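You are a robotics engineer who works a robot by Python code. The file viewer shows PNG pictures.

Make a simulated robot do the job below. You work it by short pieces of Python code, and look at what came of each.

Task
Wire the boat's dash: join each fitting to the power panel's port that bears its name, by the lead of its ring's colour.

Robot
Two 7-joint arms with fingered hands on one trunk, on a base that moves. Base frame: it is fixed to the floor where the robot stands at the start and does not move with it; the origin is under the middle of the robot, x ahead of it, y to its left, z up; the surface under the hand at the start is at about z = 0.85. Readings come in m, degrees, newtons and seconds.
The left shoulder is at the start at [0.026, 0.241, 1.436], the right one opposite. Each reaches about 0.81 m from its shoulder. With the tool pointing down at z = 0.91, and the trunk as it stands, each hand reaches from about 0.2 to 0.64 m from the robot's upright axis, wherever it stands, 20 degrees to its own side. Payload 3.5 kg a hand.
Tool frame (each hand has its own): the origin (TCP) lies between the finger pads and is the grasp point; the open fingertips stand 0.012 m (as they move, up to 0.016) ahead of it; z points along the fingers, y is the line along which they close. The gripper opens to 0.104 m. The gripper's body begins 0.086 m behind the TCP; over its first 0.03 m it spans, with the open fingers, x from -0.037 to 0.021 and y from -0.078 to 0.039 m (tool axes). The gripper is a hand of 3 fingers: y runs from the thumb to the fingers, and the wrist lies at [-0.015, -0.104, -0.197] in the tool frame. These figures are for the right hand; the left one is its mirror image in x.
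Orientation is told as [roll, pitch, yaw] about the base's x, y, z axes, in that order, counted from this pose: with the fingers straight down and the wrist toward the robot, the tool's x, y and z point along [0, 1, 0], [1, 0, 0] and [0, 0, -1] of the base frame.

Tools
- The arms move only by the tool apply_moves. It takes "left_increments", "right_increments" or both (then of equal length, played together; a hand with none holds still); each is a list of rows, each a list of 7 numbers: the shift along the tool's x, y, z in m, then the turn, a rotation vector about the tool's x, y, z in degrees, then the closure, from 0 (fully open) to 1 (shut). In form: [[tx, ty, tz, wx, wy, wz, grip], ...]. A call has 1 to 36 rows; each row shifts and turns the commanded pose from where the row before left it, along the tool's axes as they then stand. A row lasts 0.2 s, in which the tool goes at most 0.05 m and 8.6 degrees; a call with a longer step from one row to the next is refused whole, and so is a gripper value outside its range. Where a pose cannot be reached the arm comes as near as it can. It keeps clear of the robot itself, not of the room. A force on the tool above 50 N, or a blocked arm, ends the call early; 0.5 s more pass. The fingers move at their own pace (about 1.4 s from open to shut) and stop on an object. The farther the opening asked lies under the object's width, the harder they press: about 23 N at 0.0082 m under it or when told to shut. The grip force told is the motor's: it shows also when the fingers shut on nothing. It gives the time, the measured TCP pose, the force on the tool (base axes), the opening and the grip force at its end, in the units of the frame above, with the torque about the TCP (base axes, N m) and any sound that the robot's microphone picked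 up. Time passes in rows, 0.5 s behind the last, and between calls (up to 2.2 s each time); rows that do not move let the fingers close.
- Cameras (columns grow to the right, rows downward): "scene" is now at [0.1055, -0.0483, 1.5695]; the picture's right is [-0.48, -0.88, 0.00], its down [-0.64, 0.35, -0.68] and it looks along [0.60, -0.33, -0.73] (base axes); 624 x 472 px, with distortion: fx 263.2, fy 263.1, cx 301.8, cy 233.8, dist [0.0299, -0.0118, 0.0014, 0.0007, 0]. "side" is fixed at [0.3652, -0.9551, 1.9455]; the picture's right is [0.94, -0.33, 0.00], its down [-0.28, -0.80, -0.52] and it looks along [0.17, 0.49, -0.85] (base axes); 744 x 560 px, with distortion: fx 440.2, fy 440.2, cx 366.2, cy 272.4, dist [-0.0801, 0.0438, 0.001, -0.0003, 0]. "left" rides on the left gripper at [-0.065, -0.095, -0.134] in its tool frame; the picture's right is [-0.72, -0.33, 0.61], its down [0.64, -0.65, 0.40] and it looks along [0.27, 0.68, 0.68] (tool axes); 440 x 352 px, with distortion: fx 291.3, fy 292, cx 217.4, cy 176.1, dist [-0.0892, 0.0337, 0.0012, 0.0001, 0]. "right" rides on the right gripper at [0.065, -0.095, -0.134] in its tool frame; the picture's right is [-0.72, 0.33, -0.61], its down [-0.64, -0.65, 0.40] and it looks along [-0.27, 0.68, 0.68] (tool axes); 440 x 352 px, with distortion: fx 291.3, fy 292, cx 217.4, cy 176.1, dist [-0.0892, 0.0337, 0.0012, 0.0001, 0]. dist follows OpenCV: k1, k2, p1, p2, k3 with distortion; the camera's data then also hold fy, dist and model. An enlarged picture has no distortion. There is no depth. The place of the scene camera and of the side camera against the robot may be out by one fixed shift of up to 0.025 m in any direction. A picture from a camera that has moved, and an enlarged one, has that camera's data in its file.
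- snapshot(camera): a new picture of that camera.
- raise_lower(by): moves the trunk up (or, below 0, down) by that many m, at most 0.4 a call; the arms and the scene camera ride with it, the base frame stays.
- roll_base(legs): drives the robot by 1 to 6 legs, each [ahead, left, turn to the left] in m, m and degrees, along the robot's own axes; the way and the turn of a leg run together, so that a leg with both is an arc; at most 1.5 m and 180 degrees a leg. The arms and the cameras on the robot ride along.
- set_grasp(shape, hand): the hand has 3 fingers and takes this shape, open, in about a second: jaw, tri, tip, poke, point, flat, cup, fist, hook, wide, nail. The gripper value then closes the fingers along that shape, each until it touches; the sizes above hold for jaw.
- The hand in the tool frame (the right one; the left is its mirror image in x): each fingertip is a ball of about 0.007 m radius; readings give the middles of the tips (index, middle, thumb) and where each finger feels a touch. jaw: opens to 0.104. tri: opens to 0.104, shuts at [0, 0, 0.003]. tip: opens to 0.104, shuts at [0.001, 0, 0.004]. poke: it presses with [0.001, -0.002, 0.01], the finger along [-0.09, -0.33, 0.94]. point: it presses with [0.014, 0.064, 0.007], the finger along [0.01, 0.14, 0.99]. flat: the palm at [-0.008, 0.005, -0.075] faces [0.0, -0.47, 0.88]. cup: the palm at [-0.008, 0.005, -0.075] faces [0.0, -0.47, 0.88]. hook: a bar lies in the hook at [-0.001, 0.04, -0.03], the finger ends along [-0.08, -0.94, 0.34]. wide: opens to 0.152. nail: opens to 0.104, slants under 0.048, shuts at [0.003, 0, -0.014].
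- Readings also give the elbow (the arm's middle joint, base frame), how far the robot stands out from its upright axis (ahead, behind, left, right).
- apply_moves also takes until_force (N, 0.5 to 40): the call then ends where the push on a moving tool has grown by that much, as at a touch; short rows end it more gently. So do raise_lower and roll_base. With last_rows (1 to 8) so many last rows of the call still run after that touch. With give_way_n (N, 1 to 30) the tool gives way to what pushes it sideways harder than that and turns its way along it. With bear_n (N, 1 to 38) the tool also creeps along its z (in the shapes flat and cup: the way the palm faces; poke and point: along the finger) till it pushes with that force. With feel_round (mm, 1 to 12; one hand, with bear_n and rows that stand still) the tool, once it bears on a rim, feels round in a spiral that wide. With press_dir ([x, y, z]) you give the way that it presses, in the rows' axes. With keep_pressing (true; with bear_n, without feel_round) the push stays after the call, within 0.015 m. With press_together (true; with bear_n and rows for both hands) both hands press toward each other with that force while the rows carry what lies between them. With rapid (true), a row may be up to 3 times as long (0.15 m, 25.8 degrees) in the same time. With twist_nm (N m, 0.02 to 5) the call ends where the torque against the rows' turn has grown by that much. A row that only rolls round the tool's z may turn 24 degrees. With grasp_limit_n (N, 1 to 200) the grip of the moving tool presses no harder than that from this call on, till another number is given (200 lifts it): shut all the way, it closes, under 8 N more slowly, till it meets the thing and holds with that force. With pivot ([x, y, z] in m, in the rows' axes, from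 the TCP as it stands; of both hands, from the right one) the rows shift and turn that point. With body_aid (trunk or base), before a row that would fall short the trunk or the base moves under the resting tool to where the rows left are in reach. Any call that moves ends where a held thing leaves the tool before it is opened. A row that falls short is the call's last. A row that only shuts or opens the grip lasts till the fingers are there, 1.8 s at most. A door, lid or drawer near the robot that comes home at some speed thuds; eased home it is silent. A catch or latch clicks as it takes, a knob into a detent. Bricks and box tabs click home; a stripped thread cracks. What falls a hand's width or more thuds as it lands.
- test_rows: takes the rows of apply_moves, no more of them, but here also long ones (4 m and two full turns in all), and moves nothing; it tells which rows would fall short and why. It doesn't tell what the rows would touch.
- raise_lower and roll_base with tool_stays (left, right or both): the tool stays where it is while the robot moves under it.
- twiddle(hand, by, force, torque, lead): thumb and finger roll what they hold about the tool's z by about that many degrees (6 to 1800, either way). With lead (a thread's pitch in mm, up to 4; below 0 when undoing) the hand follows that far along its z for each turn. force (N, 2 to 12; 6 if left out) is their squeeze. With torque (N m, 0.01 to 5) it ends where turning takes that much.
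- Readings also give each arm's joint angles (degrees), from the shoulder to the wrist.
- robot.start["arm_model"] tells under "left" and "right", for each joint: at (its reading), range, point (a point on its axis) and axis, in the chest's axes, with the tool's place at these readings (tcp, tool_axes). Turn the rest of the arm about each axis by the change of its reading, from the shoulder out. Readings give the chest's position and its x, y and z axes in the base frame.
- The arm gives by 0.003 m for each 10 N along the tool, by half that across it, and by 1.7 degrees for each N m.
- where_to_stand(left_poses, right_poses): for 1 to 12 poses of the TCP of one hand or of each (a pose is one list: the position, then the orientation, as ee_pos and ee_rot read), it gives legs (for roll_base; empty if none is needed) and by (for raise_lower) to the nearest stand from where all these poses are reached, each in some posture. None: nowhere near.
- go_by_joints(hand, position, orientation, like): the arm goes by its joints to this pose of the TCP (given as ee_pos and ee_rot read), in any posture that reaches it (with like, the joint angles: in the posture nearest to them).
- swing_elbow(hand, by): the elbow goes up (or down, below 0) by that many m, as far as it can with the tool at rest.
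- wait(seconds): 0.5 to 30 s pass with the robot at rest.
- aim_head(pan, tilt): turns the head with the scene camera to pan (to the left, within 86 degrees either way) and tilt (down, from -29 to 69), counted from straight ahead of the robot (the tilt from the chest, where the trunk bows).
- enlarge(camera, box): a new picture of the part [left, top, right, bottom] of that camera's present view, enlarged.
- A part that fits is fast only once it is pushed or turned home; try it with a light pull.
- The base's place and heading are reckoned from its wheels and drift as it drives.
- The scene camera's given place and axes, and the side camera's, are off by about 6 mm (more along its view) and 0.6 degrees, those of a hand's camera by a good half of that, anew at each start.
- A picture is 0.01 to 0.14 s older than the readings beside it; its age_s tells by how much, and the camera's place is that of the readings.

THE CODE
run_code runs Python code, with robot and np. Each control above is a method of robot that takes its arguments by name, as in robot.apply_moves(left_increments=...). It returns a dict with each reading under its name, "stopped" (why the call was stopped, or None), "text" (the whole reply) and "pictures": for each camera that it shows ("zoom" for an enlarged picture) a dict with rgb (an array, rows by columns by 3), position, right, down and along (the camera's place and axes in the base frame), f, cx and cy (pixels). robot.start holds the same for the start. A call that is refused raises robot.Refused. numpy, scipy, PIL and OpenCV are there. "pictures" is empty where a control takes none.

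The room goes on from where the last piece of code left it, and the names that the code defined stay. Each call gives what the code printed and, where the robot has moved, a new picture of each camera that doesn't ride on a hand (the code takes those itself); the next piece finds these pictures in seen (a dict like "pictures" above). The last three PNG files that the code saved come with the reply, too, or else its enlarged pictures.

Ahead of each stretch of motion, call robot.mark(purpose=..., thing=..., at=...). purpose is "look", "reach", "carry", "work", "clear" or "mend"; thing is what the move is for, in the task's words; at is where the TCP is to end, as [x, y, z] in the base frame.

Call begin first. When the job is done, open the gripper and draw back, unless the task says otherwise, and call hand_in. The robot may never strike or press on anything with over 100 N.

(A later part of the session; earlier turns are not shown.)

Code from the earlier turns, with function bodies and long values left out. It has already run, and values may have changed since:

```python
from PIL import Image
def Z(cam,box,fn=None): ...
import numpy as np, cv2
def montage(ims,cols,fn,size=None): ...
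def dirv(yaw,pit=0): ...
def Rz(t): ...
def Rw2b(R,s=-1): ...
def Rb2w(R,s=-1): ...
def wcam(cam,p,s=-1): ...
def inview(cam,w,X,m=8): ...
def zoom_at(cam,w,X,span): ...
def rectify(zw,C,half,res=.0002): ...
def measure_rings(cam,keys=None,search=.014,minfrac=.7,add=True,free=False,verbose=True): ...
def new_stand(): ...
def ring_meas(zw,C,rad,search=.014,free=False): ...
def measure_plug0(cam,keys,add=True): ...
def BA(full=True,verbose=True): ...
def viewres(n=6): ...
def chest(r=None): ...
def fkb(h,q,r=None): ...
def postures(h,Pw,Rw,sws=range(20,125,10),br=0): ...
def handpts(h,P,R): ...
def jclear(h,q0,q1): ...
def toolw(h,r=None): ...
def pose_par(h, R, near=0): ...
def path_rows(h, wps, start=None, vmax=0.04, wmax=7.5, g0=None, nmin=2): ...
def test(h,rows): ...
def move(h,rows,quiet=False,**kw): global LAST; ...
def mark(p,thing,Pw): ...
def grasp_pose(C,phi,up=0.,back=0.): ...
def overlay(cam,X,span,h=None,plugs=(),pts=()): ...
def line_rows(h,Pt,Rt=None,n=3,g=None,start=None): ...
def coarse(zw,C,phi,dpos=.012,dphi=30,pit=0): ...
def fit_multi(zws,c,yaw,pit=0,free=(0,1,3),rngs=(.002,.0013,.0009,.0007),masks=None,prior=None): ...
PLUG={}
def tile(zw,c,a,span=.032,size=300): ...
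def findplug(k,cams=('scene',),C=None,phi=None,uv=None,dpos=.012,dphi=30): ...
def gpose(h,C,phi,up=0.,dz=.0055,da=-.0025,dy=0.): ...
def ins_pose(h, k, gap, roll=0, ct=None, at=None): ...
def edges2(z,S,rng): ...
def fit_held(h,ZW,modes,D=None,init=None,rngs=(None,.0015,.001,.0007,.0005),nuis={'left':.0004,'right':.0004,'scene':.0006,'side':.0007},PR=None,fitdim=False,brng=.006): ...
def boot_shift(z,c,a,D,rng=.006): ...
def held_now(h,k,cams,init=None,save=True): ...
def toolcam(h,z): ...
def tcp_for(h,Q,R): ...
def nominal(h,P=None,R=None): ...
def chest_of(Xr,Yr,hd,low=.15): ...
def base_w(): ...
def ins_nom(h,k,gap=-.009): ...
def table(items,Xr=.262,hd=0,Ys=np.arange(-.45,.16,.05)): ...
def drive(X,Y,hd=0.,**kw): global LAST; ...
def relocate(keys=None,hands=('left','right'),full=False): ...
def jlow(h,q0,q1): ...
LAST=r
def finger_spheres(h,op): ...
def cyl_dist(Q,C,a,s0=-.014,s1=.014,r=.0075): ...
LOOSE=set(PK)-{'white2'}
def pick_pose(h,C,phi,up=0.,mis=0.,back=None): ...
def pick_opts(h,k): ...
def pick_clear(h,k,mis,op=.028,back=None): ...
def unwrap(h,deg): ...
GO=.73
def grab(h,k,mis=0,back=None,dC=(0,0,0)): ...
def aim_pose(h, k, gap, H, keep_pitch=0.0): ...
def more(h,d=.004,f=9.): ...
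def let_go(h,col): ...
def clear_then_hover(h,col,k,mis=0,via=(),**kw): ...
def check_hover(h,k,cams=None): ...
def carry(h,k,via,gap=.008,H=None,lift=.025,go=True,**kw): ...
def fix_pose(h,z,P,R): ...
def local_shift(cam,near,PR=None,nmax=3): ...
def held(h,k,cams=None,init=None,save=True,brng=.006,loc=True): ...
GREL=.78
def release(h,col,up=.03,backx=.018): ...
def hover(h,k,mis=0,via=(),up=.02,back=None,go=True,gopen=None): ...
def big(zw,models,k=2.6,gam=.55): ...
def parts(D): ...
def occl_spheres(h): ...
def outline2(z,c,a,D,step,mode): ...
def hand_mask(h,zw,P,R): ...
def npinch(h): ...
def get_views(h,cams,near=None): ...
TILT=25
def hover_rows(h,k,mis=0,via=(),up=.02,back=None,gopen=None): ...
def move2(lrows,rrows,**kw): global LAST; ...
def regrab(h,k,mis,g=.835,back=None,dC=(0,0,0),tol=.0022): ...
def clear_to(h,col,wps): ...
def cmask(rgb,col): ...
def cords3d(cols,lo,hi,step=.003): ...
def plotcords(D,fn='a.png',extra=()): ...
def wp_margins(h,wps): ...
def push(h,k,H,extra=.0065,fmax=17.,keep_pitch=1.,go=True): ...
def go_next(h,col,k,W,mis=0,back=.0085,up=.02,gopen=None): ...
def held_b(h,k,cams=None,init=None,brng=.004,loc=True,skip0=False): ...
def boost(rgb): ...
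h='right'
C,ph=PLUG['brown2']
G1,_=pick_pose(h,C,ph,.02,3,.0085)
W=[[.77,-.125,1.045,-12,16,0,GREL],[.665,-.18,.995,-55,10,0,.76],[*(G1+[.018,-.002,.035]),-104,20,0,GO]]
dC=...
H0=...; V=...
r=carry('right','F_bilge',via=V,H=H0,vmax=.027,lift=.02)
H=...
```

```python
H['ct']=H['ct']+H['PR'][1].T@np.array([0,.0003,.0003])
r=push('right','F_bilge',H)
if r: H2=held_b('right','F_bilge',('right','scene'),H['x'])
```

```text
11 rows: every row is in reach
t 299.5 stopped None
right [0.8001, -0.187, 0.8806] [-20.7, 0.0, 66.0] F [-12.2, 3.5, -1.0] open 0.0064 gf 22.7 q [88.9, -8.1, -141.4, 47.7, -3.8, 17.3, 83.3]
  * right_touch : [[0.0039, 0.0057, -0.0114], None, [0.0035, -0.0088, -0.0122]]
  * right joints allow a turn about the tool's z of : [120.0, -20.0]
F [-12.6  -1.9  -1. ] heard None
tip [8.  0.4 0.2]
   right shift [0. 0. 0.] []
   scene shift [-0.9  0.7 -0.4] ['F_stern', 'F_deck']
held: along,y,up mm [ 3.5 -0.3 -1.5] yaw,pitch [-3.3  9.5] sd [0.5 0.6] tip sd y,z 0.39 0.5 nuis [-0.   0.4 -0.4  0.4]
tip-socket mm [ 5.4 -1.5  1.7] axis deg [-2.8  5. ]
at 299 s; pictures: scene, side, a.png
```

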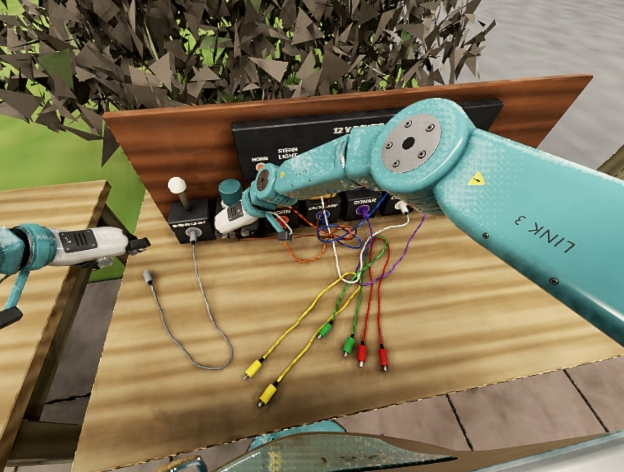

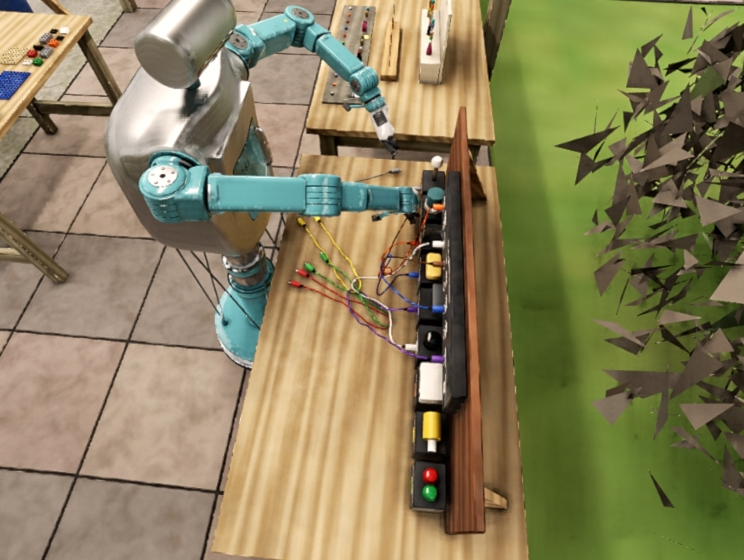

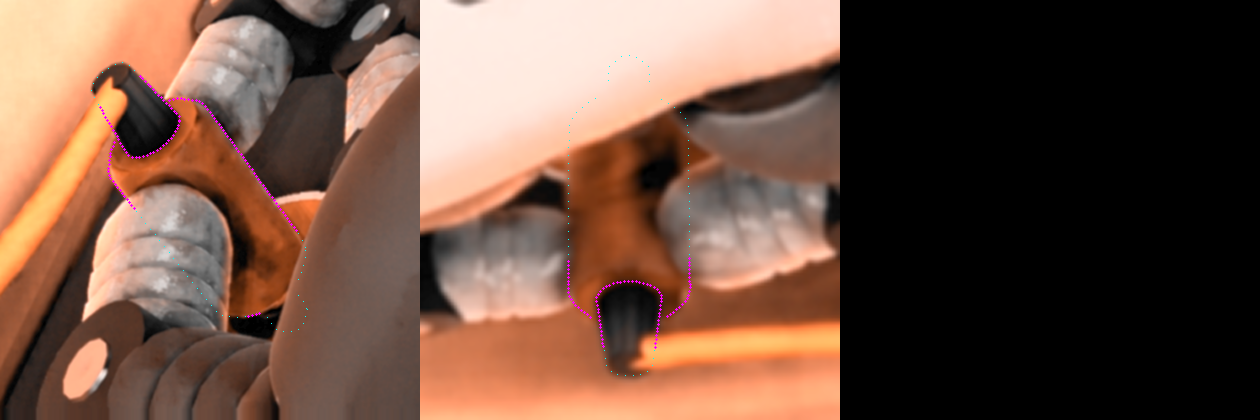

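```python
h='right';P,R=toolw(h)
rows=line_rows(h,P+[.0003,-.0005,.0012],R,1,start=(P,R))+line_rows(h,P+[.004,-.0006,.0014],R,3,start=(P+[.0003,-.0005,.0012],R))
r=move(h,rows,until_force=7.);print('F',np.round(Rb2w(np.array(r[h+'_wrist_force'])),1),'heard',r.get('heard'))
H2=held_b('right','F_bilge',('right','scene'),H2['x'])
```

```text
t 300.6 stopped None
right [0.8025, -0.1895, 0.8819] [-20.7, 0.0, 66.0] F [-11.1, 5.5, -1.7] open 0.0066 gf 22.9 q [86.8, -6.6, -135.5, 45.8, -17.5, 19.0, 91.2]
  * right_touch : [[0.0041, 0.0063, -0.011], None, [0.0036, -0.0099, -0.0121]]
  * right joints allow a turn about the tool's z of : [120.0, -10.0]
  * heard : snap
F [-12.4   0.4  -1.7] heard snap
   right shift [0. 0. 0.] []
   scene shift [-0.9  0.7 -0.4] ['F_stern', 'F_deck']
held: along,y,up mm [ 3.5 -0.3 -1. ] yaw,pitch [-1.6  5.8] sd [0.6 0.7] tip sd y,z 0.46 0.56 nuis [-0.3  0.4 -0.9 -0.1]
tip-socket mm [ 9.3 -1.8  1.7] axis deg [-1.2  1.4]
at 301 s; pictures: scene, side, a.png
```

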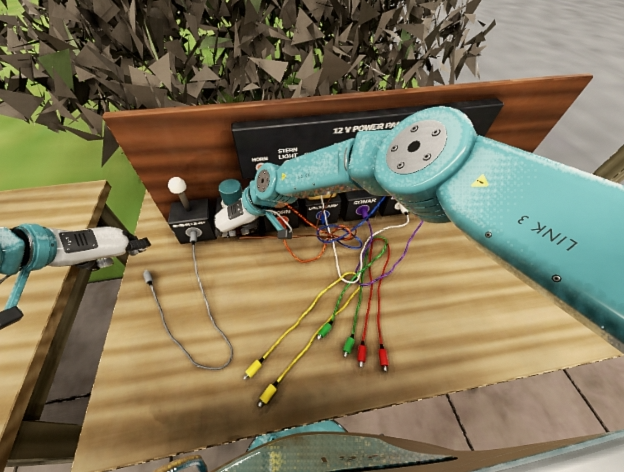

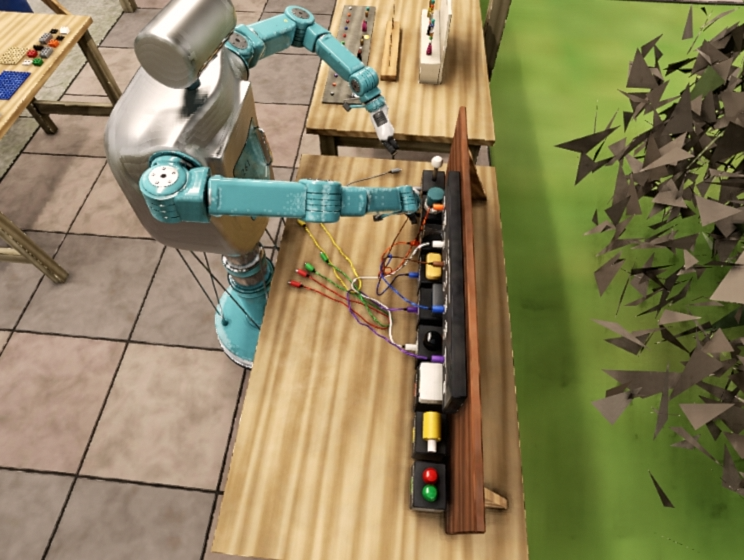

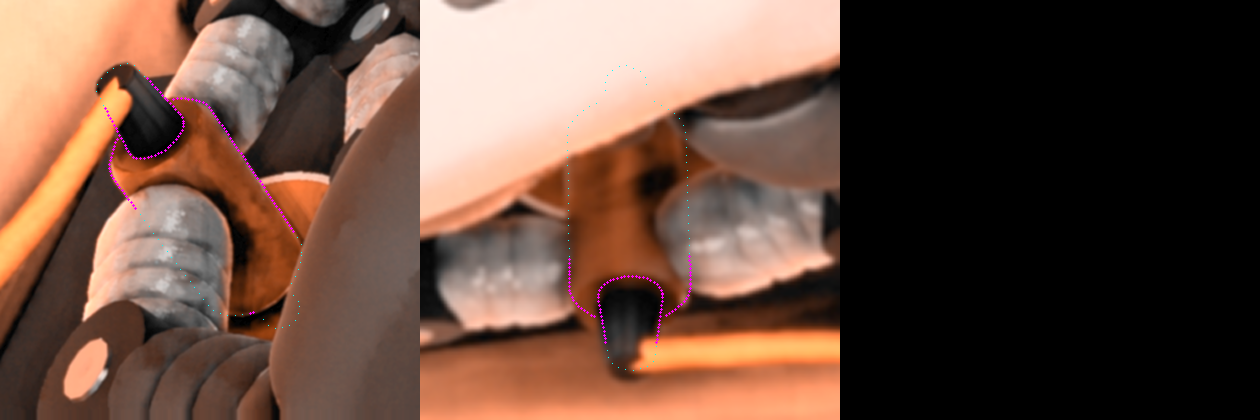

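```python
o,i=findplug('grey1',('scene','side'),dpos=.012,dphi=20);pick_opts('left','grey1')
C,ph=PLUG['grey1'];G1,_=pick_pose('left',C,ph,.02,0,.0085)
pre,v0=release('right','brown')
WR=[v0,[.715,.13,.965,-6,20,0,GREL],[.655,-.10,1.02,-20,14,0,.75],[.60,-.36,1.0,-30,12,0,GO]];print(wp_margins('right',WR))
if test('right',path_rows('right',WR)):
    mark('clear','brown lead',v0[:3]);move('right',pre,quiet=True)
    mark('reach','grey lead',pick_pose('left',C,ph)[0])
    r=move2(path_rows('left',[[*G1,np.degrees(ph),TILT,0,GO]],vmax=.012),path_rows('right',WR))
    dC=check_hover('left','grey1',('left','side'))
```

```text
grey1 scene [0.7433 0.3715 0.8577] 23.8 score 0.87 err 0.12
grey1 side [0.7417 0.3718 0.8577] 24.4 score 0.77 err 0.23
grey1 mis -20 clear (83.1, 'wall') margin 61
grey1 mis -10 clear (76.8, 'wall') margin 55
grey1 mis 0 clear (69.7, 'wall') margin 51
grey1 mis 10 clear (60.7, 'wall') margin 47
grey1 mis 20 clear (52.3, 'wall') margin 45
[29, 44, 16, 34]
19 rows: every row is in reach
19 ['every row is in reach']
t 306.6 stopped None
left [0.8117, 0.0336, 0.8671] [24.7, -0.1, -90.8] F [0.0, -0.5, 0.1] open 0.0283 gf 0.1 q [50.8, 60.7, -78.3, 98.9, 57.7, -24.0, -28.3]
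right [0.3904, -0.5734, 0.9998] [-12.2, -0.4, 35.7] F [-0.2, -0.3, -1.8] open 0.0262 gf 0.1 q [113.1, 103.4, -122.1, 109.3, 110.9, -49.7, -70.0]
  * left joints allow a turn about the tool's z of : [210.0, -140.0]
  * right joints allow a turn about the tool's z of : [170.0, -160.0]
grey1 left [0.7438 0.3702 0.8577] 19.1 score 0.54 err 0.38
grey1 side [0.7404 0.3744 0.8577] 15.3 score 0.32 err 0.89
hand cam - planned [ 0.4 -1.3  0. ] -4.7
at 307 s; pictures: scene, side, a.png
```

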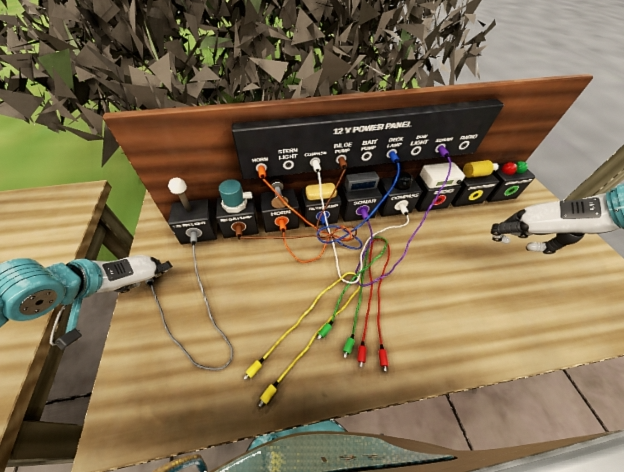

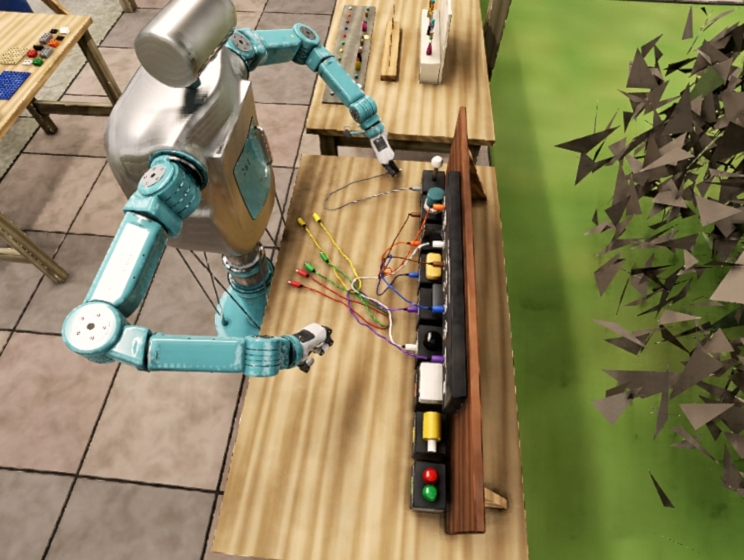

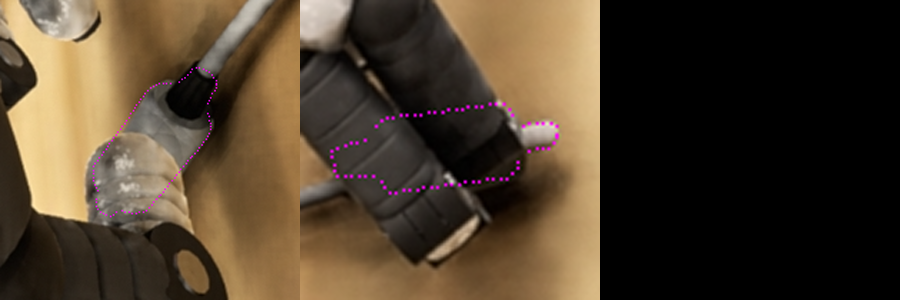

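```python
h='left';r=grab(h,'grey1',0,back=.0085,dC=dC*.3)
if r and r[h+'_opening']>.005:
    H0=held(h,None,save=False);print(np.round(H0['x'],4))
    if .003<H0['x'][0]<.0105:
        V=[[.735,.25,.965,13,22,0,1],[.775,.08,1.045,4,21,0,1]];print(wp_margins(h,V))
        r=carry(h,'P_stern',via=V,H=H0,vmax=.03)
        if r: H=held(h,'P_stern',(h,'scene'),H0['x'])
```

```text
touch [[-0.0058, 0.0167, -0.0075], None, None] dz -0.4 err [1.3 0. ] True
t 310.3 stopped None
left [0.8235, 0.0326, 0.8476] [25.4, -0.3, -90.8] F [-2.0, 1.4, 6.8] open 0.0095 gf 23.8 q [50.5, 58.1, -79.6, 93.5, 59.7, -21.0, -31.9]
  * left_touch : [[-0.0081, 0.0069, -0.0127], None, [-0.0032, -0.0078, -0.016]]
  * left joints allow a turn about the tool's z of : [210.0, -110.0]
held: along,y,up mm [ 4.5 -0.4  0.4] yaw,pitch [-1.6  6. ] sd [0.7 0.6] tip sd y,z 0.53 0.53 nuis [-0.1  0.2]
[ 0.0045 -0.0004  0.0004 -0.028   0.104  -0.0001  0.0002]
[35, 47]
19 rows: every row is in reach
t 315.0 stopped None
left [0.7746, -0.3318, 1.0093] [21.2, 0.4, -114.2] F [-0.3, -1.1, -0.7] open 0.0089 gf 10.4 q [77.6, 0.8, -73.8, 50.5, 81.2, -51.8, -54.4]
  * left_touch : [[-0.004, 0.0076, -0.014], None, [-0.003, -0.0079, -0.0148]]
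  * left joints allow a turn about the tool's z of : [10.0, -130.0]
   left shift [-0.   1.   0.6] ['F_horn', 'F_deck', 'P_bait']
   scene shift [-0.7  0.6 -0.4] ['P_bilge', 'F_horn', 'F_deck']
held: along,y,up mm [ 4.5 -0.5 -0. ] yaw,pitch [0.6 5.7] sd [0.4 0.5] tip sd y,z 0.41 0.47 nuis [ 0.1  0.2 -0.  -0.2]
tip-socket mm [-7.4 -0.  -1.8] axis deg [-0.3  1.8]
at 315 s; pictures: scene, side, a.png
```

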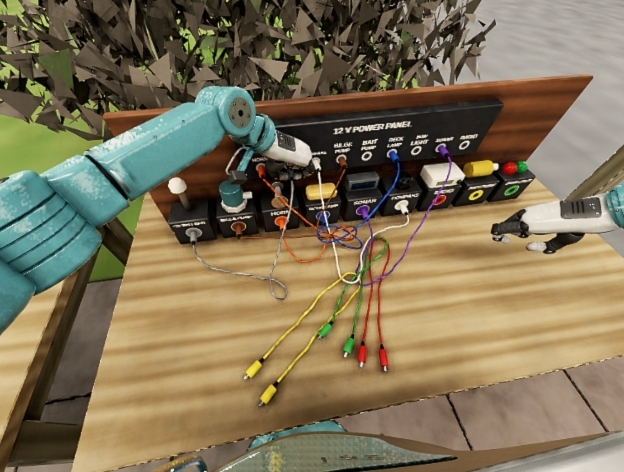

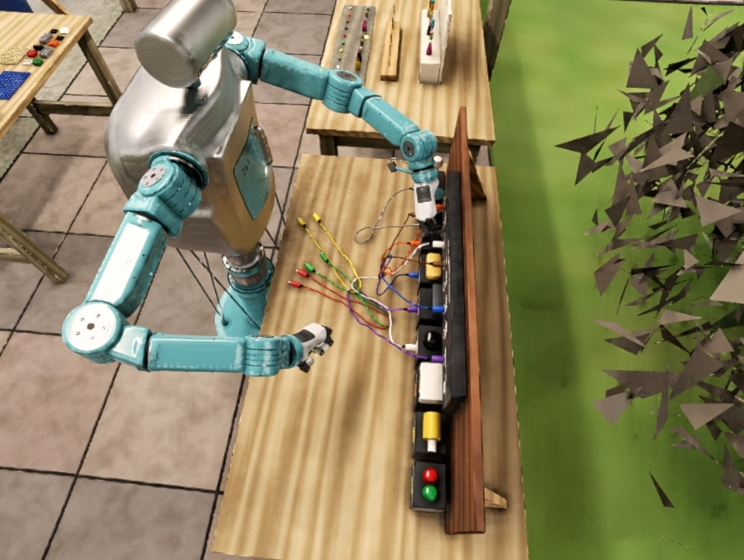

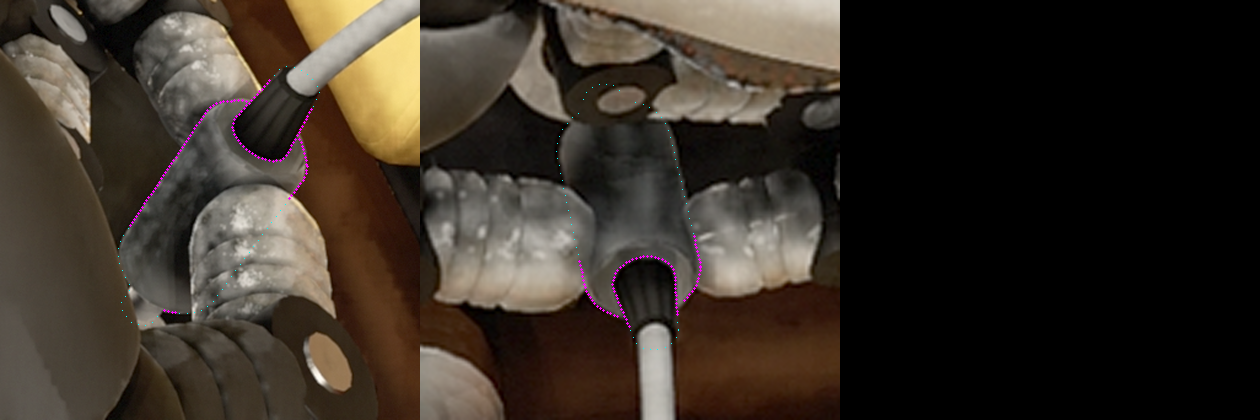

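```python
r=push('left','P_stern',H,extra=.0075)
if r: H2=held('left','P_stern',('left','scene'),H['x'])
```

```text
10 rows: every row is in reach
t 317.4 stopped None
left [0.7909, -0.3398, 1.0116] [20.0, 0.4, -114.3] F [-13.3, 5.4, -1.6] open 0.0096 gf 23.1 q [81.7, -5.4, -78.0, 34.5, 93.8, -51.2, -65.5]
  * left_touch : [[-0.0027, 0.0059, -0.0125], None, [-0.004, -0.0077, -0.0146]]
  * left joints allow a turn about the tool's z of : [0.0, -20.0]
  * heard : snap
F [-14.3  -0.6  -1.6] heard snap
tip [11.1 -1.  -0.1]
   left shift [0.1 0.9 0.5] ['F_horn', 'P_bait', 'P_deck']
   scene shift [-0.8  0.8 -0.4] ['P_horn', 'P_bilge', 'F_horn']
held: along,y,up mm [ 2.6 -0.2  0. ] yaw,pitch [-0.   4.8] sd [0.7 0.6] tip sd y,z 0.57 0.58 nuis [ 0.   0.1 -0.  -0.2]
tip-socket mm [ 9.2 -0.2  0. ] axis deg [ 0.2 -0.3]
at 317 s; pictures: scene, side, a.png
```

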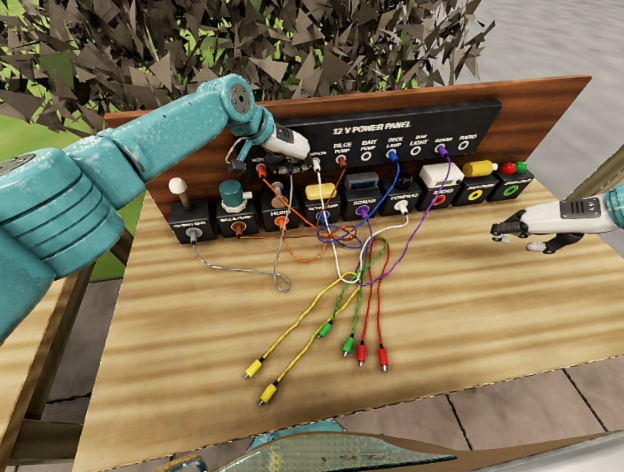

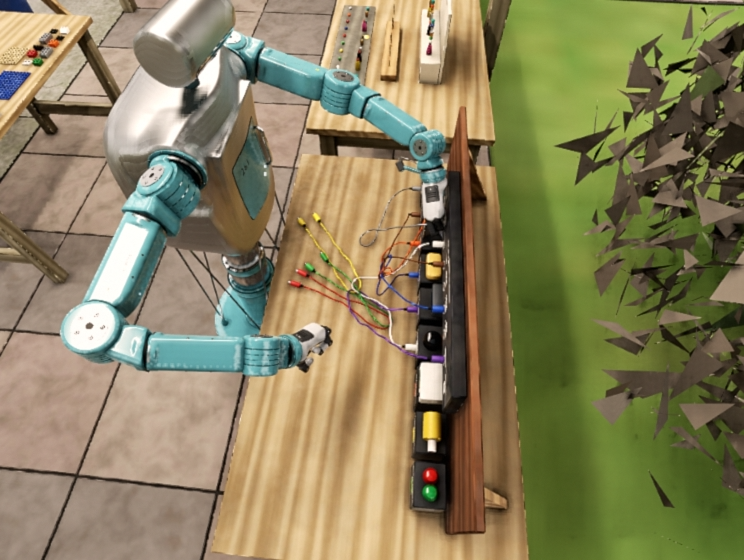

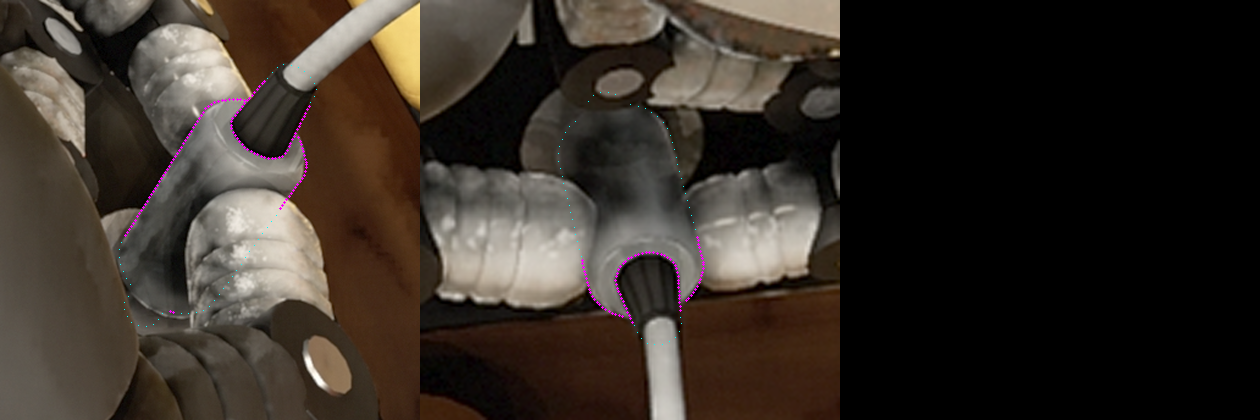

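```python
ims=[]
for k in ('red2','red1','green2','green1','yellow1','yellow2'):
    o,i=findplug(k,('scene',),dpos=.01,dphi=15);ims+=i
items=[('left',k) for k in ('yellow1','yellow2','green1','green2','red1','red2','P_bait','F_bait','P_bow','F_bow','P_radio','F_radio')]
for hd in (0,-12,-24):
    print('hd',hd);table(items,Xr=.262,hd=hd,Ys=np.arange(-.5,.11,.05))
print(LOOSE)
for k in ('yellow1','yellow2','green1','green2','red1','red2'): print(k,[(m,pick_clear('left',k,m)) for m in (-20,-10,0,10,20)])
Z('scene',[230,225,430,415],'a.png');
```

```text
red2 scene [ 0.4838 -0.0977  0.8574] 167.5 score 1.0 err 0.14
red1 scene [ 0.4973 -0.0595  0.8574] 157.1 score 0.97 err 0.09
green2 scene [ 0.5164 -0.0393  0.8574] 142.3 score 0.94 err 0.15
green1 scene [ 0.5535 -0.0002  0.8574] 127.4 score 0.89 err 0.15
yellow1 scene [0.5088 0.1466 0.8574] 127.1 score 0.99 err 0.08
yellow2 scene [0.4644 0.1238 0.8574] 130.9 score 0.99 err 0.05
hd 0
                   -0.50 -0.45 -0.40 -0.35 -0.30 -0.25 -0.20 -0.15 -0.10 -0.05 -0.00  0.05  0.10
left  yellow1         43    34    27    21    17    15    14     9    10    11    13    14     7
left  yellow2         35    27    20    15    12    10    10     6     6     6     8     8     3
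left  green1          27    23    21    17    12    12    13    13    14    10     4     0   -11
left  green2          23    17    12    11    12    14    12    12    10     5    -1    -9   -99
left  red1            16    13    13    13     8     6     4     4     6     4    -3   -18   -99
left  red2            14    14     8     5     2     0     0     0     2     0   -11   -99   -99
left  P_bait          39    46    51    54    55    52    45    37    28    18     2   -99   -99
left  F_bait          42    34    24    13   -99   -99   -99   -99   -99   -99   -99   -99   -99
left  P_bow           53    55    54    49    41    33    23    11   -99   -99   -99   -99   -99
left  F_bow           23    11   -99   -99   -99   -99   -99   -99   -99   -99   -99   -99   -99
left  P_radio         52    45    37    28    18     3   -99   -99   -99   -99   -99   -99   -99
left  F_radio         57    50    43    35    26    15   -99   -99   -99   -99   -99   -99   -99
hd -12
                   -0.50 -0.45 -0.40 -0.35 -0.30 -0.25 -0.20 -0.15 -0.10 -0.05 -0.00  0.05  0.10
left  yellow1         38    32    24    18    13    10     9     9     7     5     7     8     9
left  yellow2         30    26    18    13     8     6     6     2     0     0     0     1     3
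left  green1          23    18    15    14    10    10    12    13    15    15    11     6     0
left  green2          18    14    13    10     8     7     4     4     5     9     7     0   -11
left  red1            18    15    11     6     1     0    -2    -1    -1     2     5    -2   -99
left  red2            17    13     6     1    -2    -2    -3    -4    -4     0     2   -13   -99
left  P_bait          50    55    56    53    52    53    55    57    49    40    30    18   -99
left  F_bait          56    52    44    34    24     9   -99   -99   -99   -99   -99   -99   -99
left  P_bow           55    53    52    53    57    54    45    35    25     9   -99   -99   -99
left  F_bow           42    33    22     3   -99   -99   -99   -99   -99   -99   -99   -99   -99
left  P_radio         53    55    57    49    40    30    18   -99   -99   -99   -99   -99   -99
left  F_radio         52    53    56    53    45    36    25    12   -99   -99   -99   -99   -99
hd -24
                   -0.50 -0.45 -0.40 -0.35 -0.30 -0.25 -0.20 -0.15 -0.10 -0.05 -0.00  0.05  0.10
left  yellow1         29    25    20    17    12     8     6     6     3     0     0     1     3
left  yellow2         23    19    14    10     8     5     4     0     1     2     2    -2    -2
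left  green1          21    16    11     9     9     8     6     7     7     9    11    15     8
left  green2          16    11     9     8     5     1    -2    -2    -2     0     4    10     2
left  red1            15    11    10     6     0     2     2     0    -3    -6    -1     3     0
left  red2            13    11     5     1     4     6     5     4     1    -1    -3     0   -99
left  P_bait          48    51    46    42    40    40    41    44    49    55    51    41    30
left  F_bait          43    47    53    53    43    33    20   -99   -99   -99   -99   -99   -99
left  P_bow           44    41    40    40    42    46    51    56    46    36    23   -99   -99
left  F_bow           54    51    42    31    17   -99   -99   -99   -99   -99   -99   -99   -99
left  P_radio         40    41    44    48    55    51    42    30     8   -99   -99   -99   -99
left  F_radio         41    41    43    46    52    54    45    35    23   -99   -99   -99   -99
{'yellow2', 'green1', 'red2', 'yellow1', 'red1', 'green2'}
yellow1 [(-20, (-6.1, 'yellow2')), (-10, (-7.2, 'yellow2')), (0, (-3.2, 'yellow2')), (10, (4.1, 'yellow2')), (20, (10.6, 'yellow2'))]
yellow2 [(-20, (-2.2, 'yellow1')), (-10, (-3.7, 'yellow1')), (0, (-4.2, 'yellow1')), (10, (-4.0, 'yellow1')), (20, (-2.9, 'yellow1'))]
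green1 [(-20, (-0.7, 'green2')), (-10, (-3.4, 'green2')), (0, (-4.9, 'green2')), (10, (-5.3, 'green2')), (20, (-1.9, 'green2'))]
green2 [(-20, (-11.7, 'red1')), (-10, (-12.4, 'red1')), (0, (-10.7, 'red1')), (10, (-6.2, 'red1')), (20, (-2.5, 'red1'))]
red1 [(-20, (-13.6, 'green2')), (-10, (-13.6, 'green2')), (0, (-13.4, 'green2')), (10, (-12.5, 'green2')), (20, (-10.9, 'green2'))]
red2 [(-20, (-5.7, 'red1')), (-10, (-10.1, 'red1')), (0, (-10.1, 'red1')), (10, (-9.4, 'red1')), (20, (-7.8, 'red1'))]
at 317 s; pictures: a.png
```

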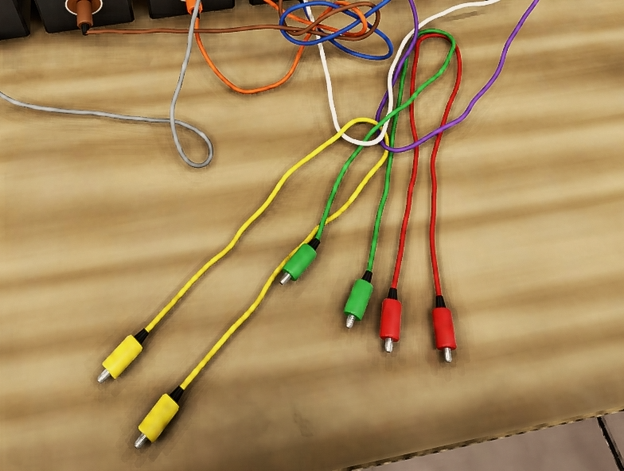

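```python
W=[[.765,.09,1.06,8,20,0,GREL],[.63,.35,1.03,42,16,0,.75],[.535,.53,1.0,72,18,0,GO]]
print(wp_margins('left',W))
r=clear_to('left','grey',W)
if r:
    mark('reach','yellow lead',[.604,-.06,1.0]);drive(.25,-.45,-10.)
    r=robot.aim_head(pan=28,tilt=52);LAST=r if 'robot x, y, heading' in r else LAST
```

```text
[48, 5, 2]
19 rows: every row is in reach
t 323.4 stopped None
left [0.6973, 0.2672, 1.0013] [17.7, 0.0, -42.5] F [0.3, 0.4, 0.1] open 0.0261 gf 0.1 q [75.0, 117.3, -101.3, 142.2, 35.9, -35.5, 28.3]
  * left joints allow a turn about the tool's z of : [20.0, 0.0]
leg [ 0.051 -0.54  -9.459] t 326.7 None None
at 328 s; pictures: scene, side
```

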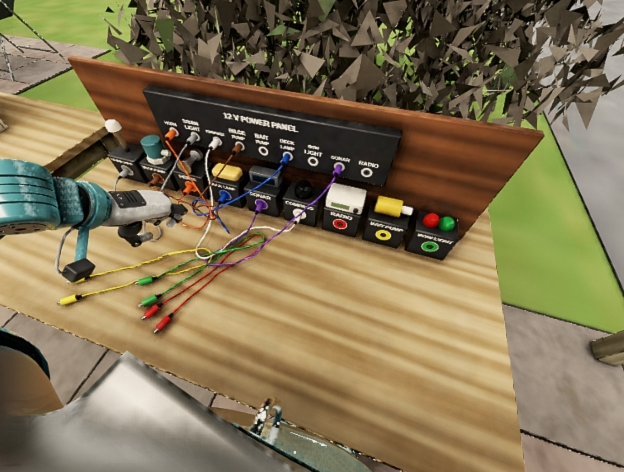

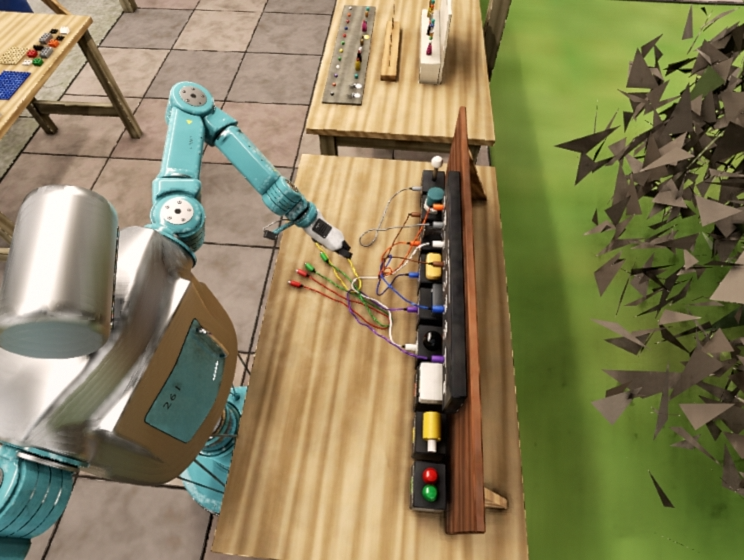

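```python
relocate(hands=('left',))
ims=[]
for k in ('red2','red1','green2','green1','yellow2'):
    old=PLUG[k][0].copy();o,i=findplug(k,('scene','side'),dpos=.01,dphi=10);ims+=i;print('   diff',np.round((o[0][0]-old)*1000,1),np.round((o[1][0]-old)*1000,1))
montage(ims,4,'a.png')
```

```text
stand [-0.0108 -0.0011 -0.4258] sd [0.7 0.7 1. ] rms last 0.35
rings [11, 3] base [ 0.254  -0.4566 -9.2012]
scene 4 11 mean mm [-0.11 -0.07] sd [0.1  0.09]
left 4 3 mean mm [-0.05 -0.6 ] sd [0.07 0.14]
red2 scene [ 0.4827 -0.0975  0.8574] 167.5 score 0.9 err 0.12
red2 side [ 0.4826 -0.0973  0.8574] 167.3 score 0.93 err 0.15
   diff [-1.1  0.2  0. ] [-1.2  0.4 -0. ]
red1 scene [ 0.4959 -0.0593  0.8574] 157.0 score 0.82 err 0.1
red1 side [ 0.496  -0.0591  0.8574] 157.2 score 0.88 err 0.18
   diff [-1.4  0.3  0. ] [-1.3  0.4 -0. ]
green2 scene [ 0.5149 -0.0388  0.8574] 142.2 score 0.79 err 0.19
green2 side [ 0.5153 -0.0389  0.8574] 142.4 score 0.82 err 0.19
   diff [-1.5  0.5  0. ] [-1.2  0.5  0. ]
green1 scene [0.5519 0.0007 0.8574] 127.1 score 0.84 err 0.2
green1 side [0.5522 0.0002 0.8574] 127.5 score 0.8 err 0.3
   diff [-1.7  0.9  0. ] [-1.3  0.5 -0. ]
yellow2 scene [0.4628 0.1243 0.8574] 131.0 score 0.91 err 0.21
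yellow2 side [0.4596 0.1187 0.8574] 127.9 score 0.27 err 0.69
   diff [-1.6  0.5  0. ] [-4.8 -5.1 -0. ]
at 328 s; pictures: a.png
```

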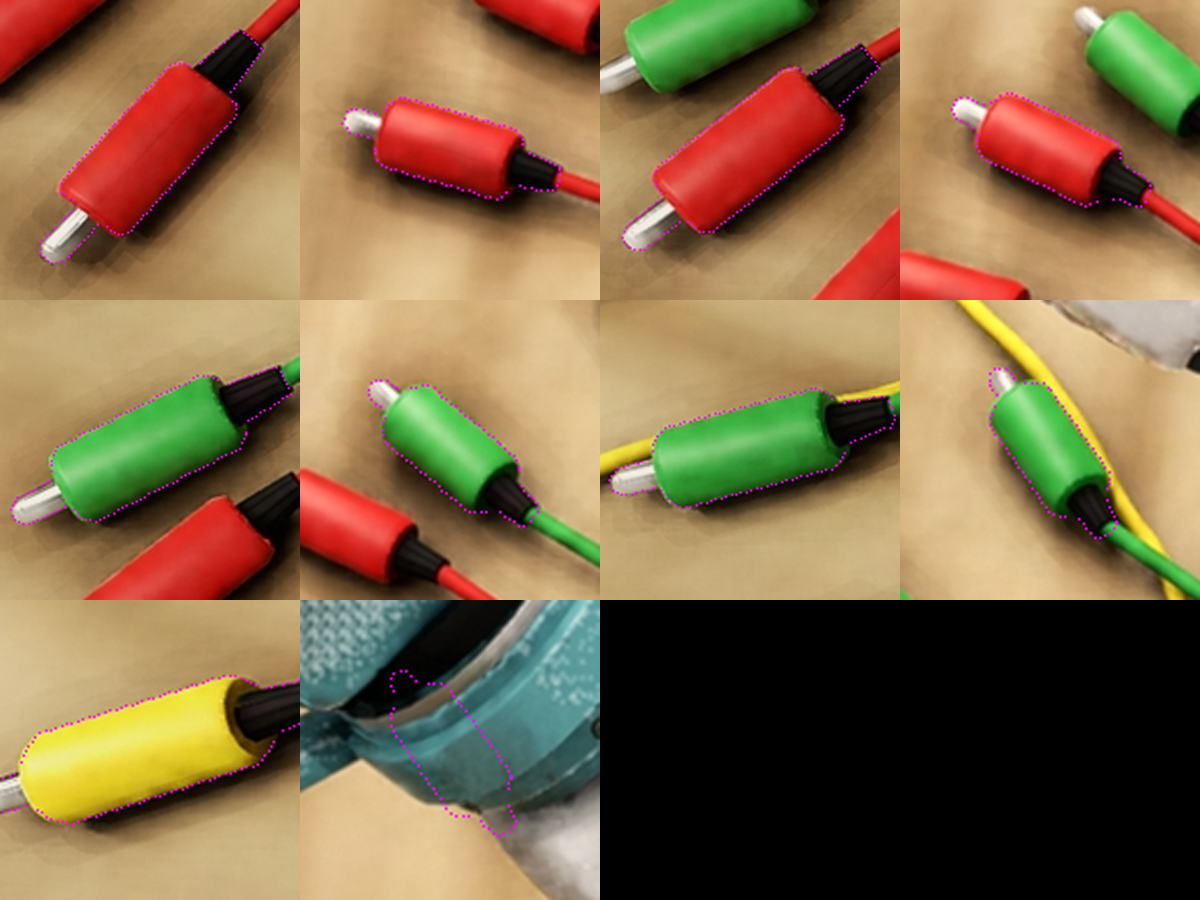

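```python
PLUG['yellow1']=(PLUG['yellow1'][0]+[-.0015,.0005,0],PLUG['yellow1'][1])
def clear2(h,k,mis,op,off,back=.0085):
    # off: shift of the hand to the left of the pin's direction
    C,ph=PLUG[k];P,R=pick_pose(h,C+off*dirv(ph+np.pi/2),ph,0,mis,back);S=finger_spheres(h,op);Q=P+S[:,:3]@R.T;best=(9,None)
    for j in LOOSE-{k}:
        c,a=PLUG[j][0],dirv(PLUG[j][1])
        for s0,s1,r_ in ((-.014,.014,.0075),(-.0237,-.014,.0036),(.014,.023,.0026)):
            d=(cyl_dist(Q,c,a,s0,s1,r_)-S[:,3]).min()
            if d<best[0]:best=(d,j)
    own=(cyl_dist(Q,C,dirv(ph))-S[:,3]).min()
    return round(float(best[0])*1000,1),round(float(own)*1000,1)
for op,off in ((.027,0),(.027,.003),(.027,.004),(.023,.002)):
    print(op,off,[(m,clear2('left','yellow2',m,op,off)) for m in (-25,-20,-15,-10,0,10,20,25)])
```

```text
0.027 0 [(-25, (0.1, 2.9)), (-20, (-1.9, 3.5)), (-15, (-2.8, 4.0)), (-10, (-3.4, 4.4)), (0, (-3.9, 4.6)), (10, (-3.7, 4.3)), (20, (-2.5, 3.5)), (25, (-1.3, 3.2))]
0.027 0.003 [(-25, (2.5, 2.1)), (-20, (0.5, 2.3)), (-15, (-0.5, 2.8)), (-10, (-1.2, 3.1)), (0, (-1.8, 3.4)), (10, (-1.6, 3.0)), (20, (-0.8, 2.0)), (25, (0.3, 1.3))]
0.027 0.004 [(-25, (3.3, 1.2)), (-20, (1.4, 1.3)), (-15, (0.1, 1.8)), (-10, (-0.6, 2.1)), (0, (-1.2, 2.4)), (10, (-1.1, 2.0)), (20, (-0.2, 1.0)), (25, (0.8, 0.3))]
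0.023 0.002 [(-25, (2.9, 1.1)), (-20, (1.3, 1.4)), (-15, (0.0, 1.8)), (-10, (-0.6, 2.2)), (0, (-1.2, 2.4)), (10, (-1.1, 2.1)), (20, (-0.3, 1.1)), (25, (0.5, 0.5))]
at 328 s; pictures: none, as the robot has not moved
```

```python
h='left';k='yellow2';C,ph=PLUG[k];mis=-20;off=.003*dirv(ph+np.pi/2)
G1,_=pick_pose(h,C+off,ph,.02,mis,.009);G2,_=pick_pose(h,C+off,ph,.06,mis,.009);phd=np.degrees(ph)+mis
W=[[.53,.03,.955,90,22,0,GO],[*G2,phd-2,TILT,0,GO],[*G1,phd,TILT,0,GO]];print(wp_margins(h,W))
rows=path_rows(h,W);mark('reach','yellow lead',pick_pose(h,C+off,ph,0,mis,.009)[0])
if test(h,rows):
    r=move(h,rows);print('err',np.round((toolw(h)[0]-G1)*1000,1));dC=check_hover(h,k,(h,'side','scene'))
    Image.fromarray(overlay(h,C,.14,h,[(PLUG[j][0],dirv(PLUG[j][1])) for j in ('yellow1','yellow2')])).save('b.png')
```

```text
[5, 15, 24]
10 rows: every row is in reach
t 330.8 stopped None
left [0.4612, -0.0902, 0.8669] [24.8, -0.1, -3.5] F [0.5, 0.5, 0.5] open 0.0261 gf 0.0 q [98.7, 132.1, -144.3, 121.3, -5.0, -45.5, 67.5]
  * left joints allow a turn about the tool's z of : [180.0, -10.0]
err [-1.1 -1.3  1.2]
yellow2 left [0.4641 0.1246 0.8574] 130.5 score 0.6 err 0.11
yellow2 side [0.4632 0.1245 0.8574] 129.8 score 0.51 err 0.25
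yellow2 scene [0.4628 0.1245 0.8574] 130.3 score 0.44 err 0.26
hand cam - planned [1.3 0.3 0. ] -0.5
at 331 s; pictures: scene, side, a.png, b.png
```

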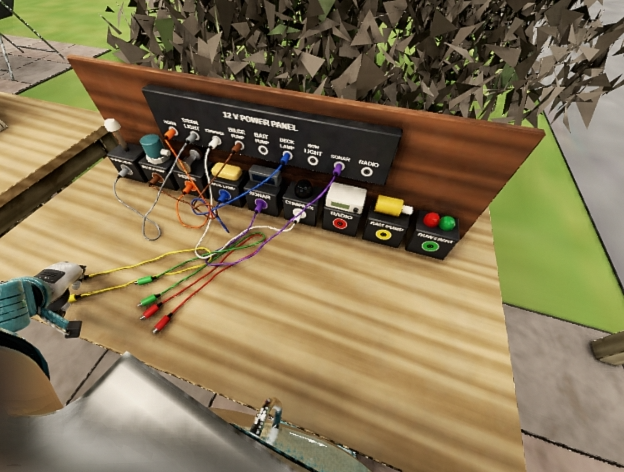

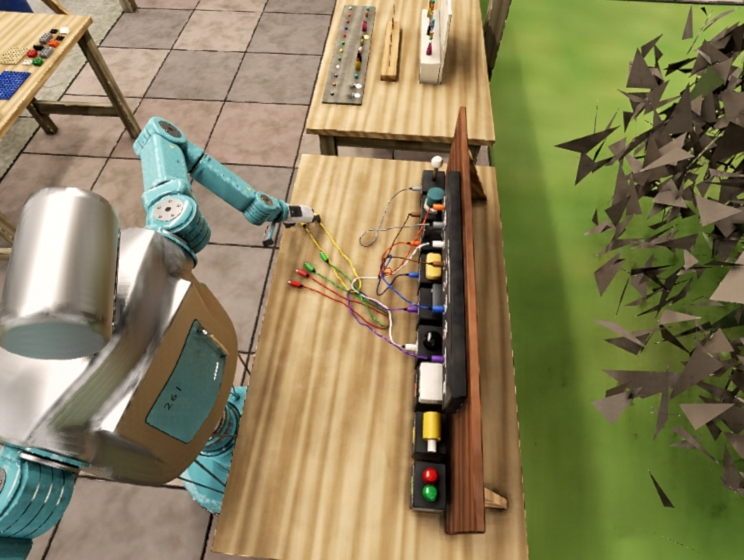

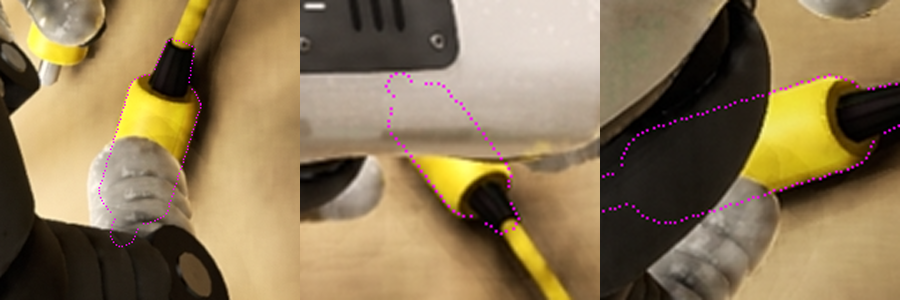

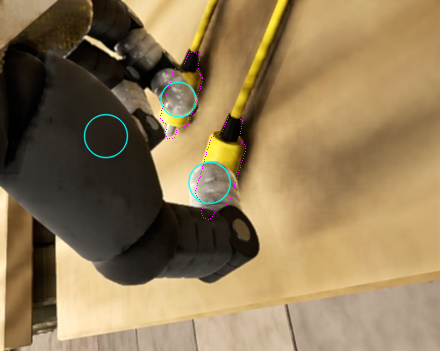

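```python
h='left';r=grab(h,'yellow2',-20,back=.009,dC=off+dC*.3)
if r and r[h+'_opening']>.005:
    H0=held(h,None);print(np.round(H0['x'],4))
    V=[[.56,.15,.925,85,22,0,1],[.65,.10,.995,50,18,0,1],[.755,-.085,1.05,12,20,0,1]];print(wp_margins(h,V))
    carry(h,'P_bait',via=V,H=H0,vmax=.03,go=False)
```

```text
touch [[-0.0061, 0.0171, -0.0074], None, None] dz 0.4 err [0.7 0.2] True
t 334.0 stopped None
left [0.4637, -0.0799, 0.8462] [25.1, 0.1, -3.2] F [0.4, -1.2, 0.7] open 0.011 gf 10.2 q [112.6, 142.0, -146.5, 115.8, -0.3, -42.6, 49.0]
  * left_touch : [[-0.0021, 0.0058, -0.0119], None, [-0.0015, -0.0094, -0.014]]
  * left joints allow a turn about the tool's z of : [60.0, 0.0]
held: along,y,up mm [ 6.7 -0.3 -0.4] yaw,pitch [-5.9  1.9] sd [1.  0.7] tip sd y,z 0.76 0.64 nuis [-0.   0.3]
[ 0.0067 -0.0003 -0.0004 -0.1026  0.0338 -0.      0.0003]
[35, 38, 44]
24 rows: every row is in reach
at 334 s; pictures: scene, side, a.png
```

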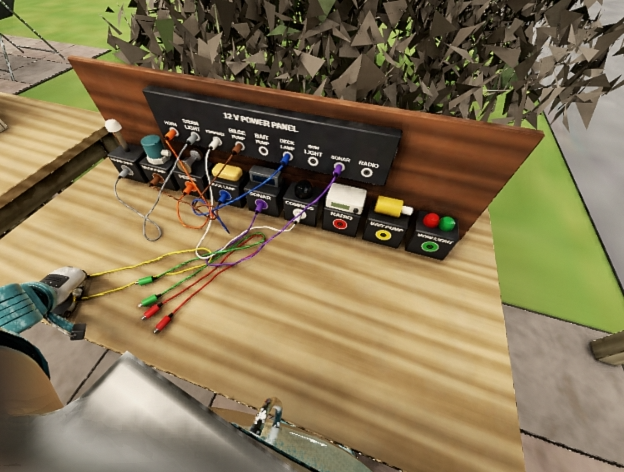

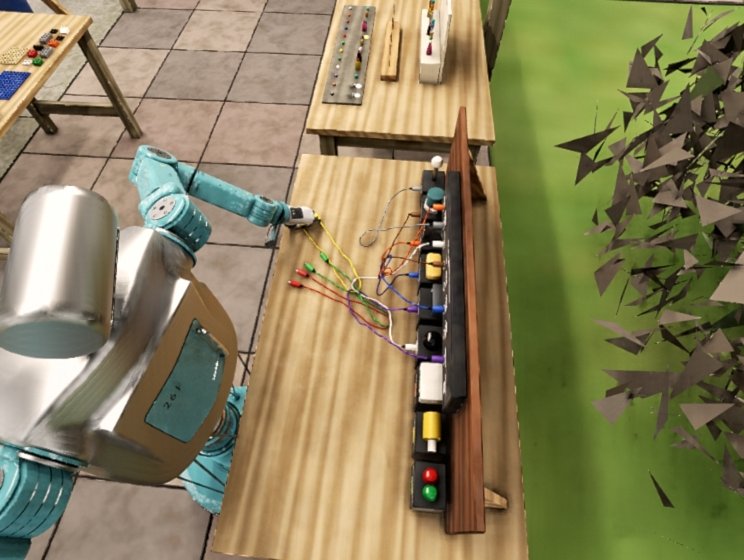

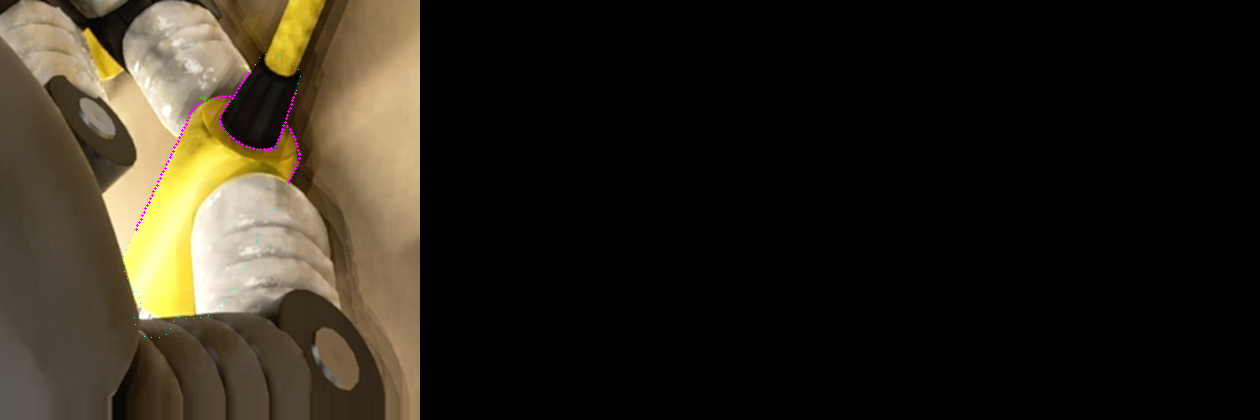

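```python
r=carry(h,'P_bait',via=V,H=H0,vmax=.03)
if r: H=held(h,'P_bait',(h,'scene'),H0['x']);z=Z('scene',[50,140,320,345],'b.png')
```

```text
24 rows: every row is in reach
t 339.4 stopped None
left [0.6923, -0.5021, 1.0122] [21.4, -0.2, -114.6] F [0.5, 0.2, -0.1] open 0.009 gf 9.8 q [-56.6, 129.3, 20.6, 77.2, 1.2, 39.2, 54.0]
  * left_touch : [[-0.003, 0.0067, -0.0138], None, [-0.0029, -0.0083, -0.0154]]
  * left joints allow a turn about the tool's z of : [60.0, -200.0]
   left shift [-0.9 -0.   0.1] ['F_sonar', 'P_radio']
   scene shift [-0.   0.2  0. ] ['P_deck', 'P_bow', 'P_compass']
held: along,y,up mm [ 7.3 -0.5 -0.9] yaw,pitch [-5.3  6.4] sd [0.6 0.5] tip sd y,z 0.48 0.5 nuis [-0.   0.3 -0.1  0. ]
tip-socket mm [-9.5  3.7 -0.1] axis deg [5.  2.7]
at 342 s; pictures: scene, side, a.png, b.png
```

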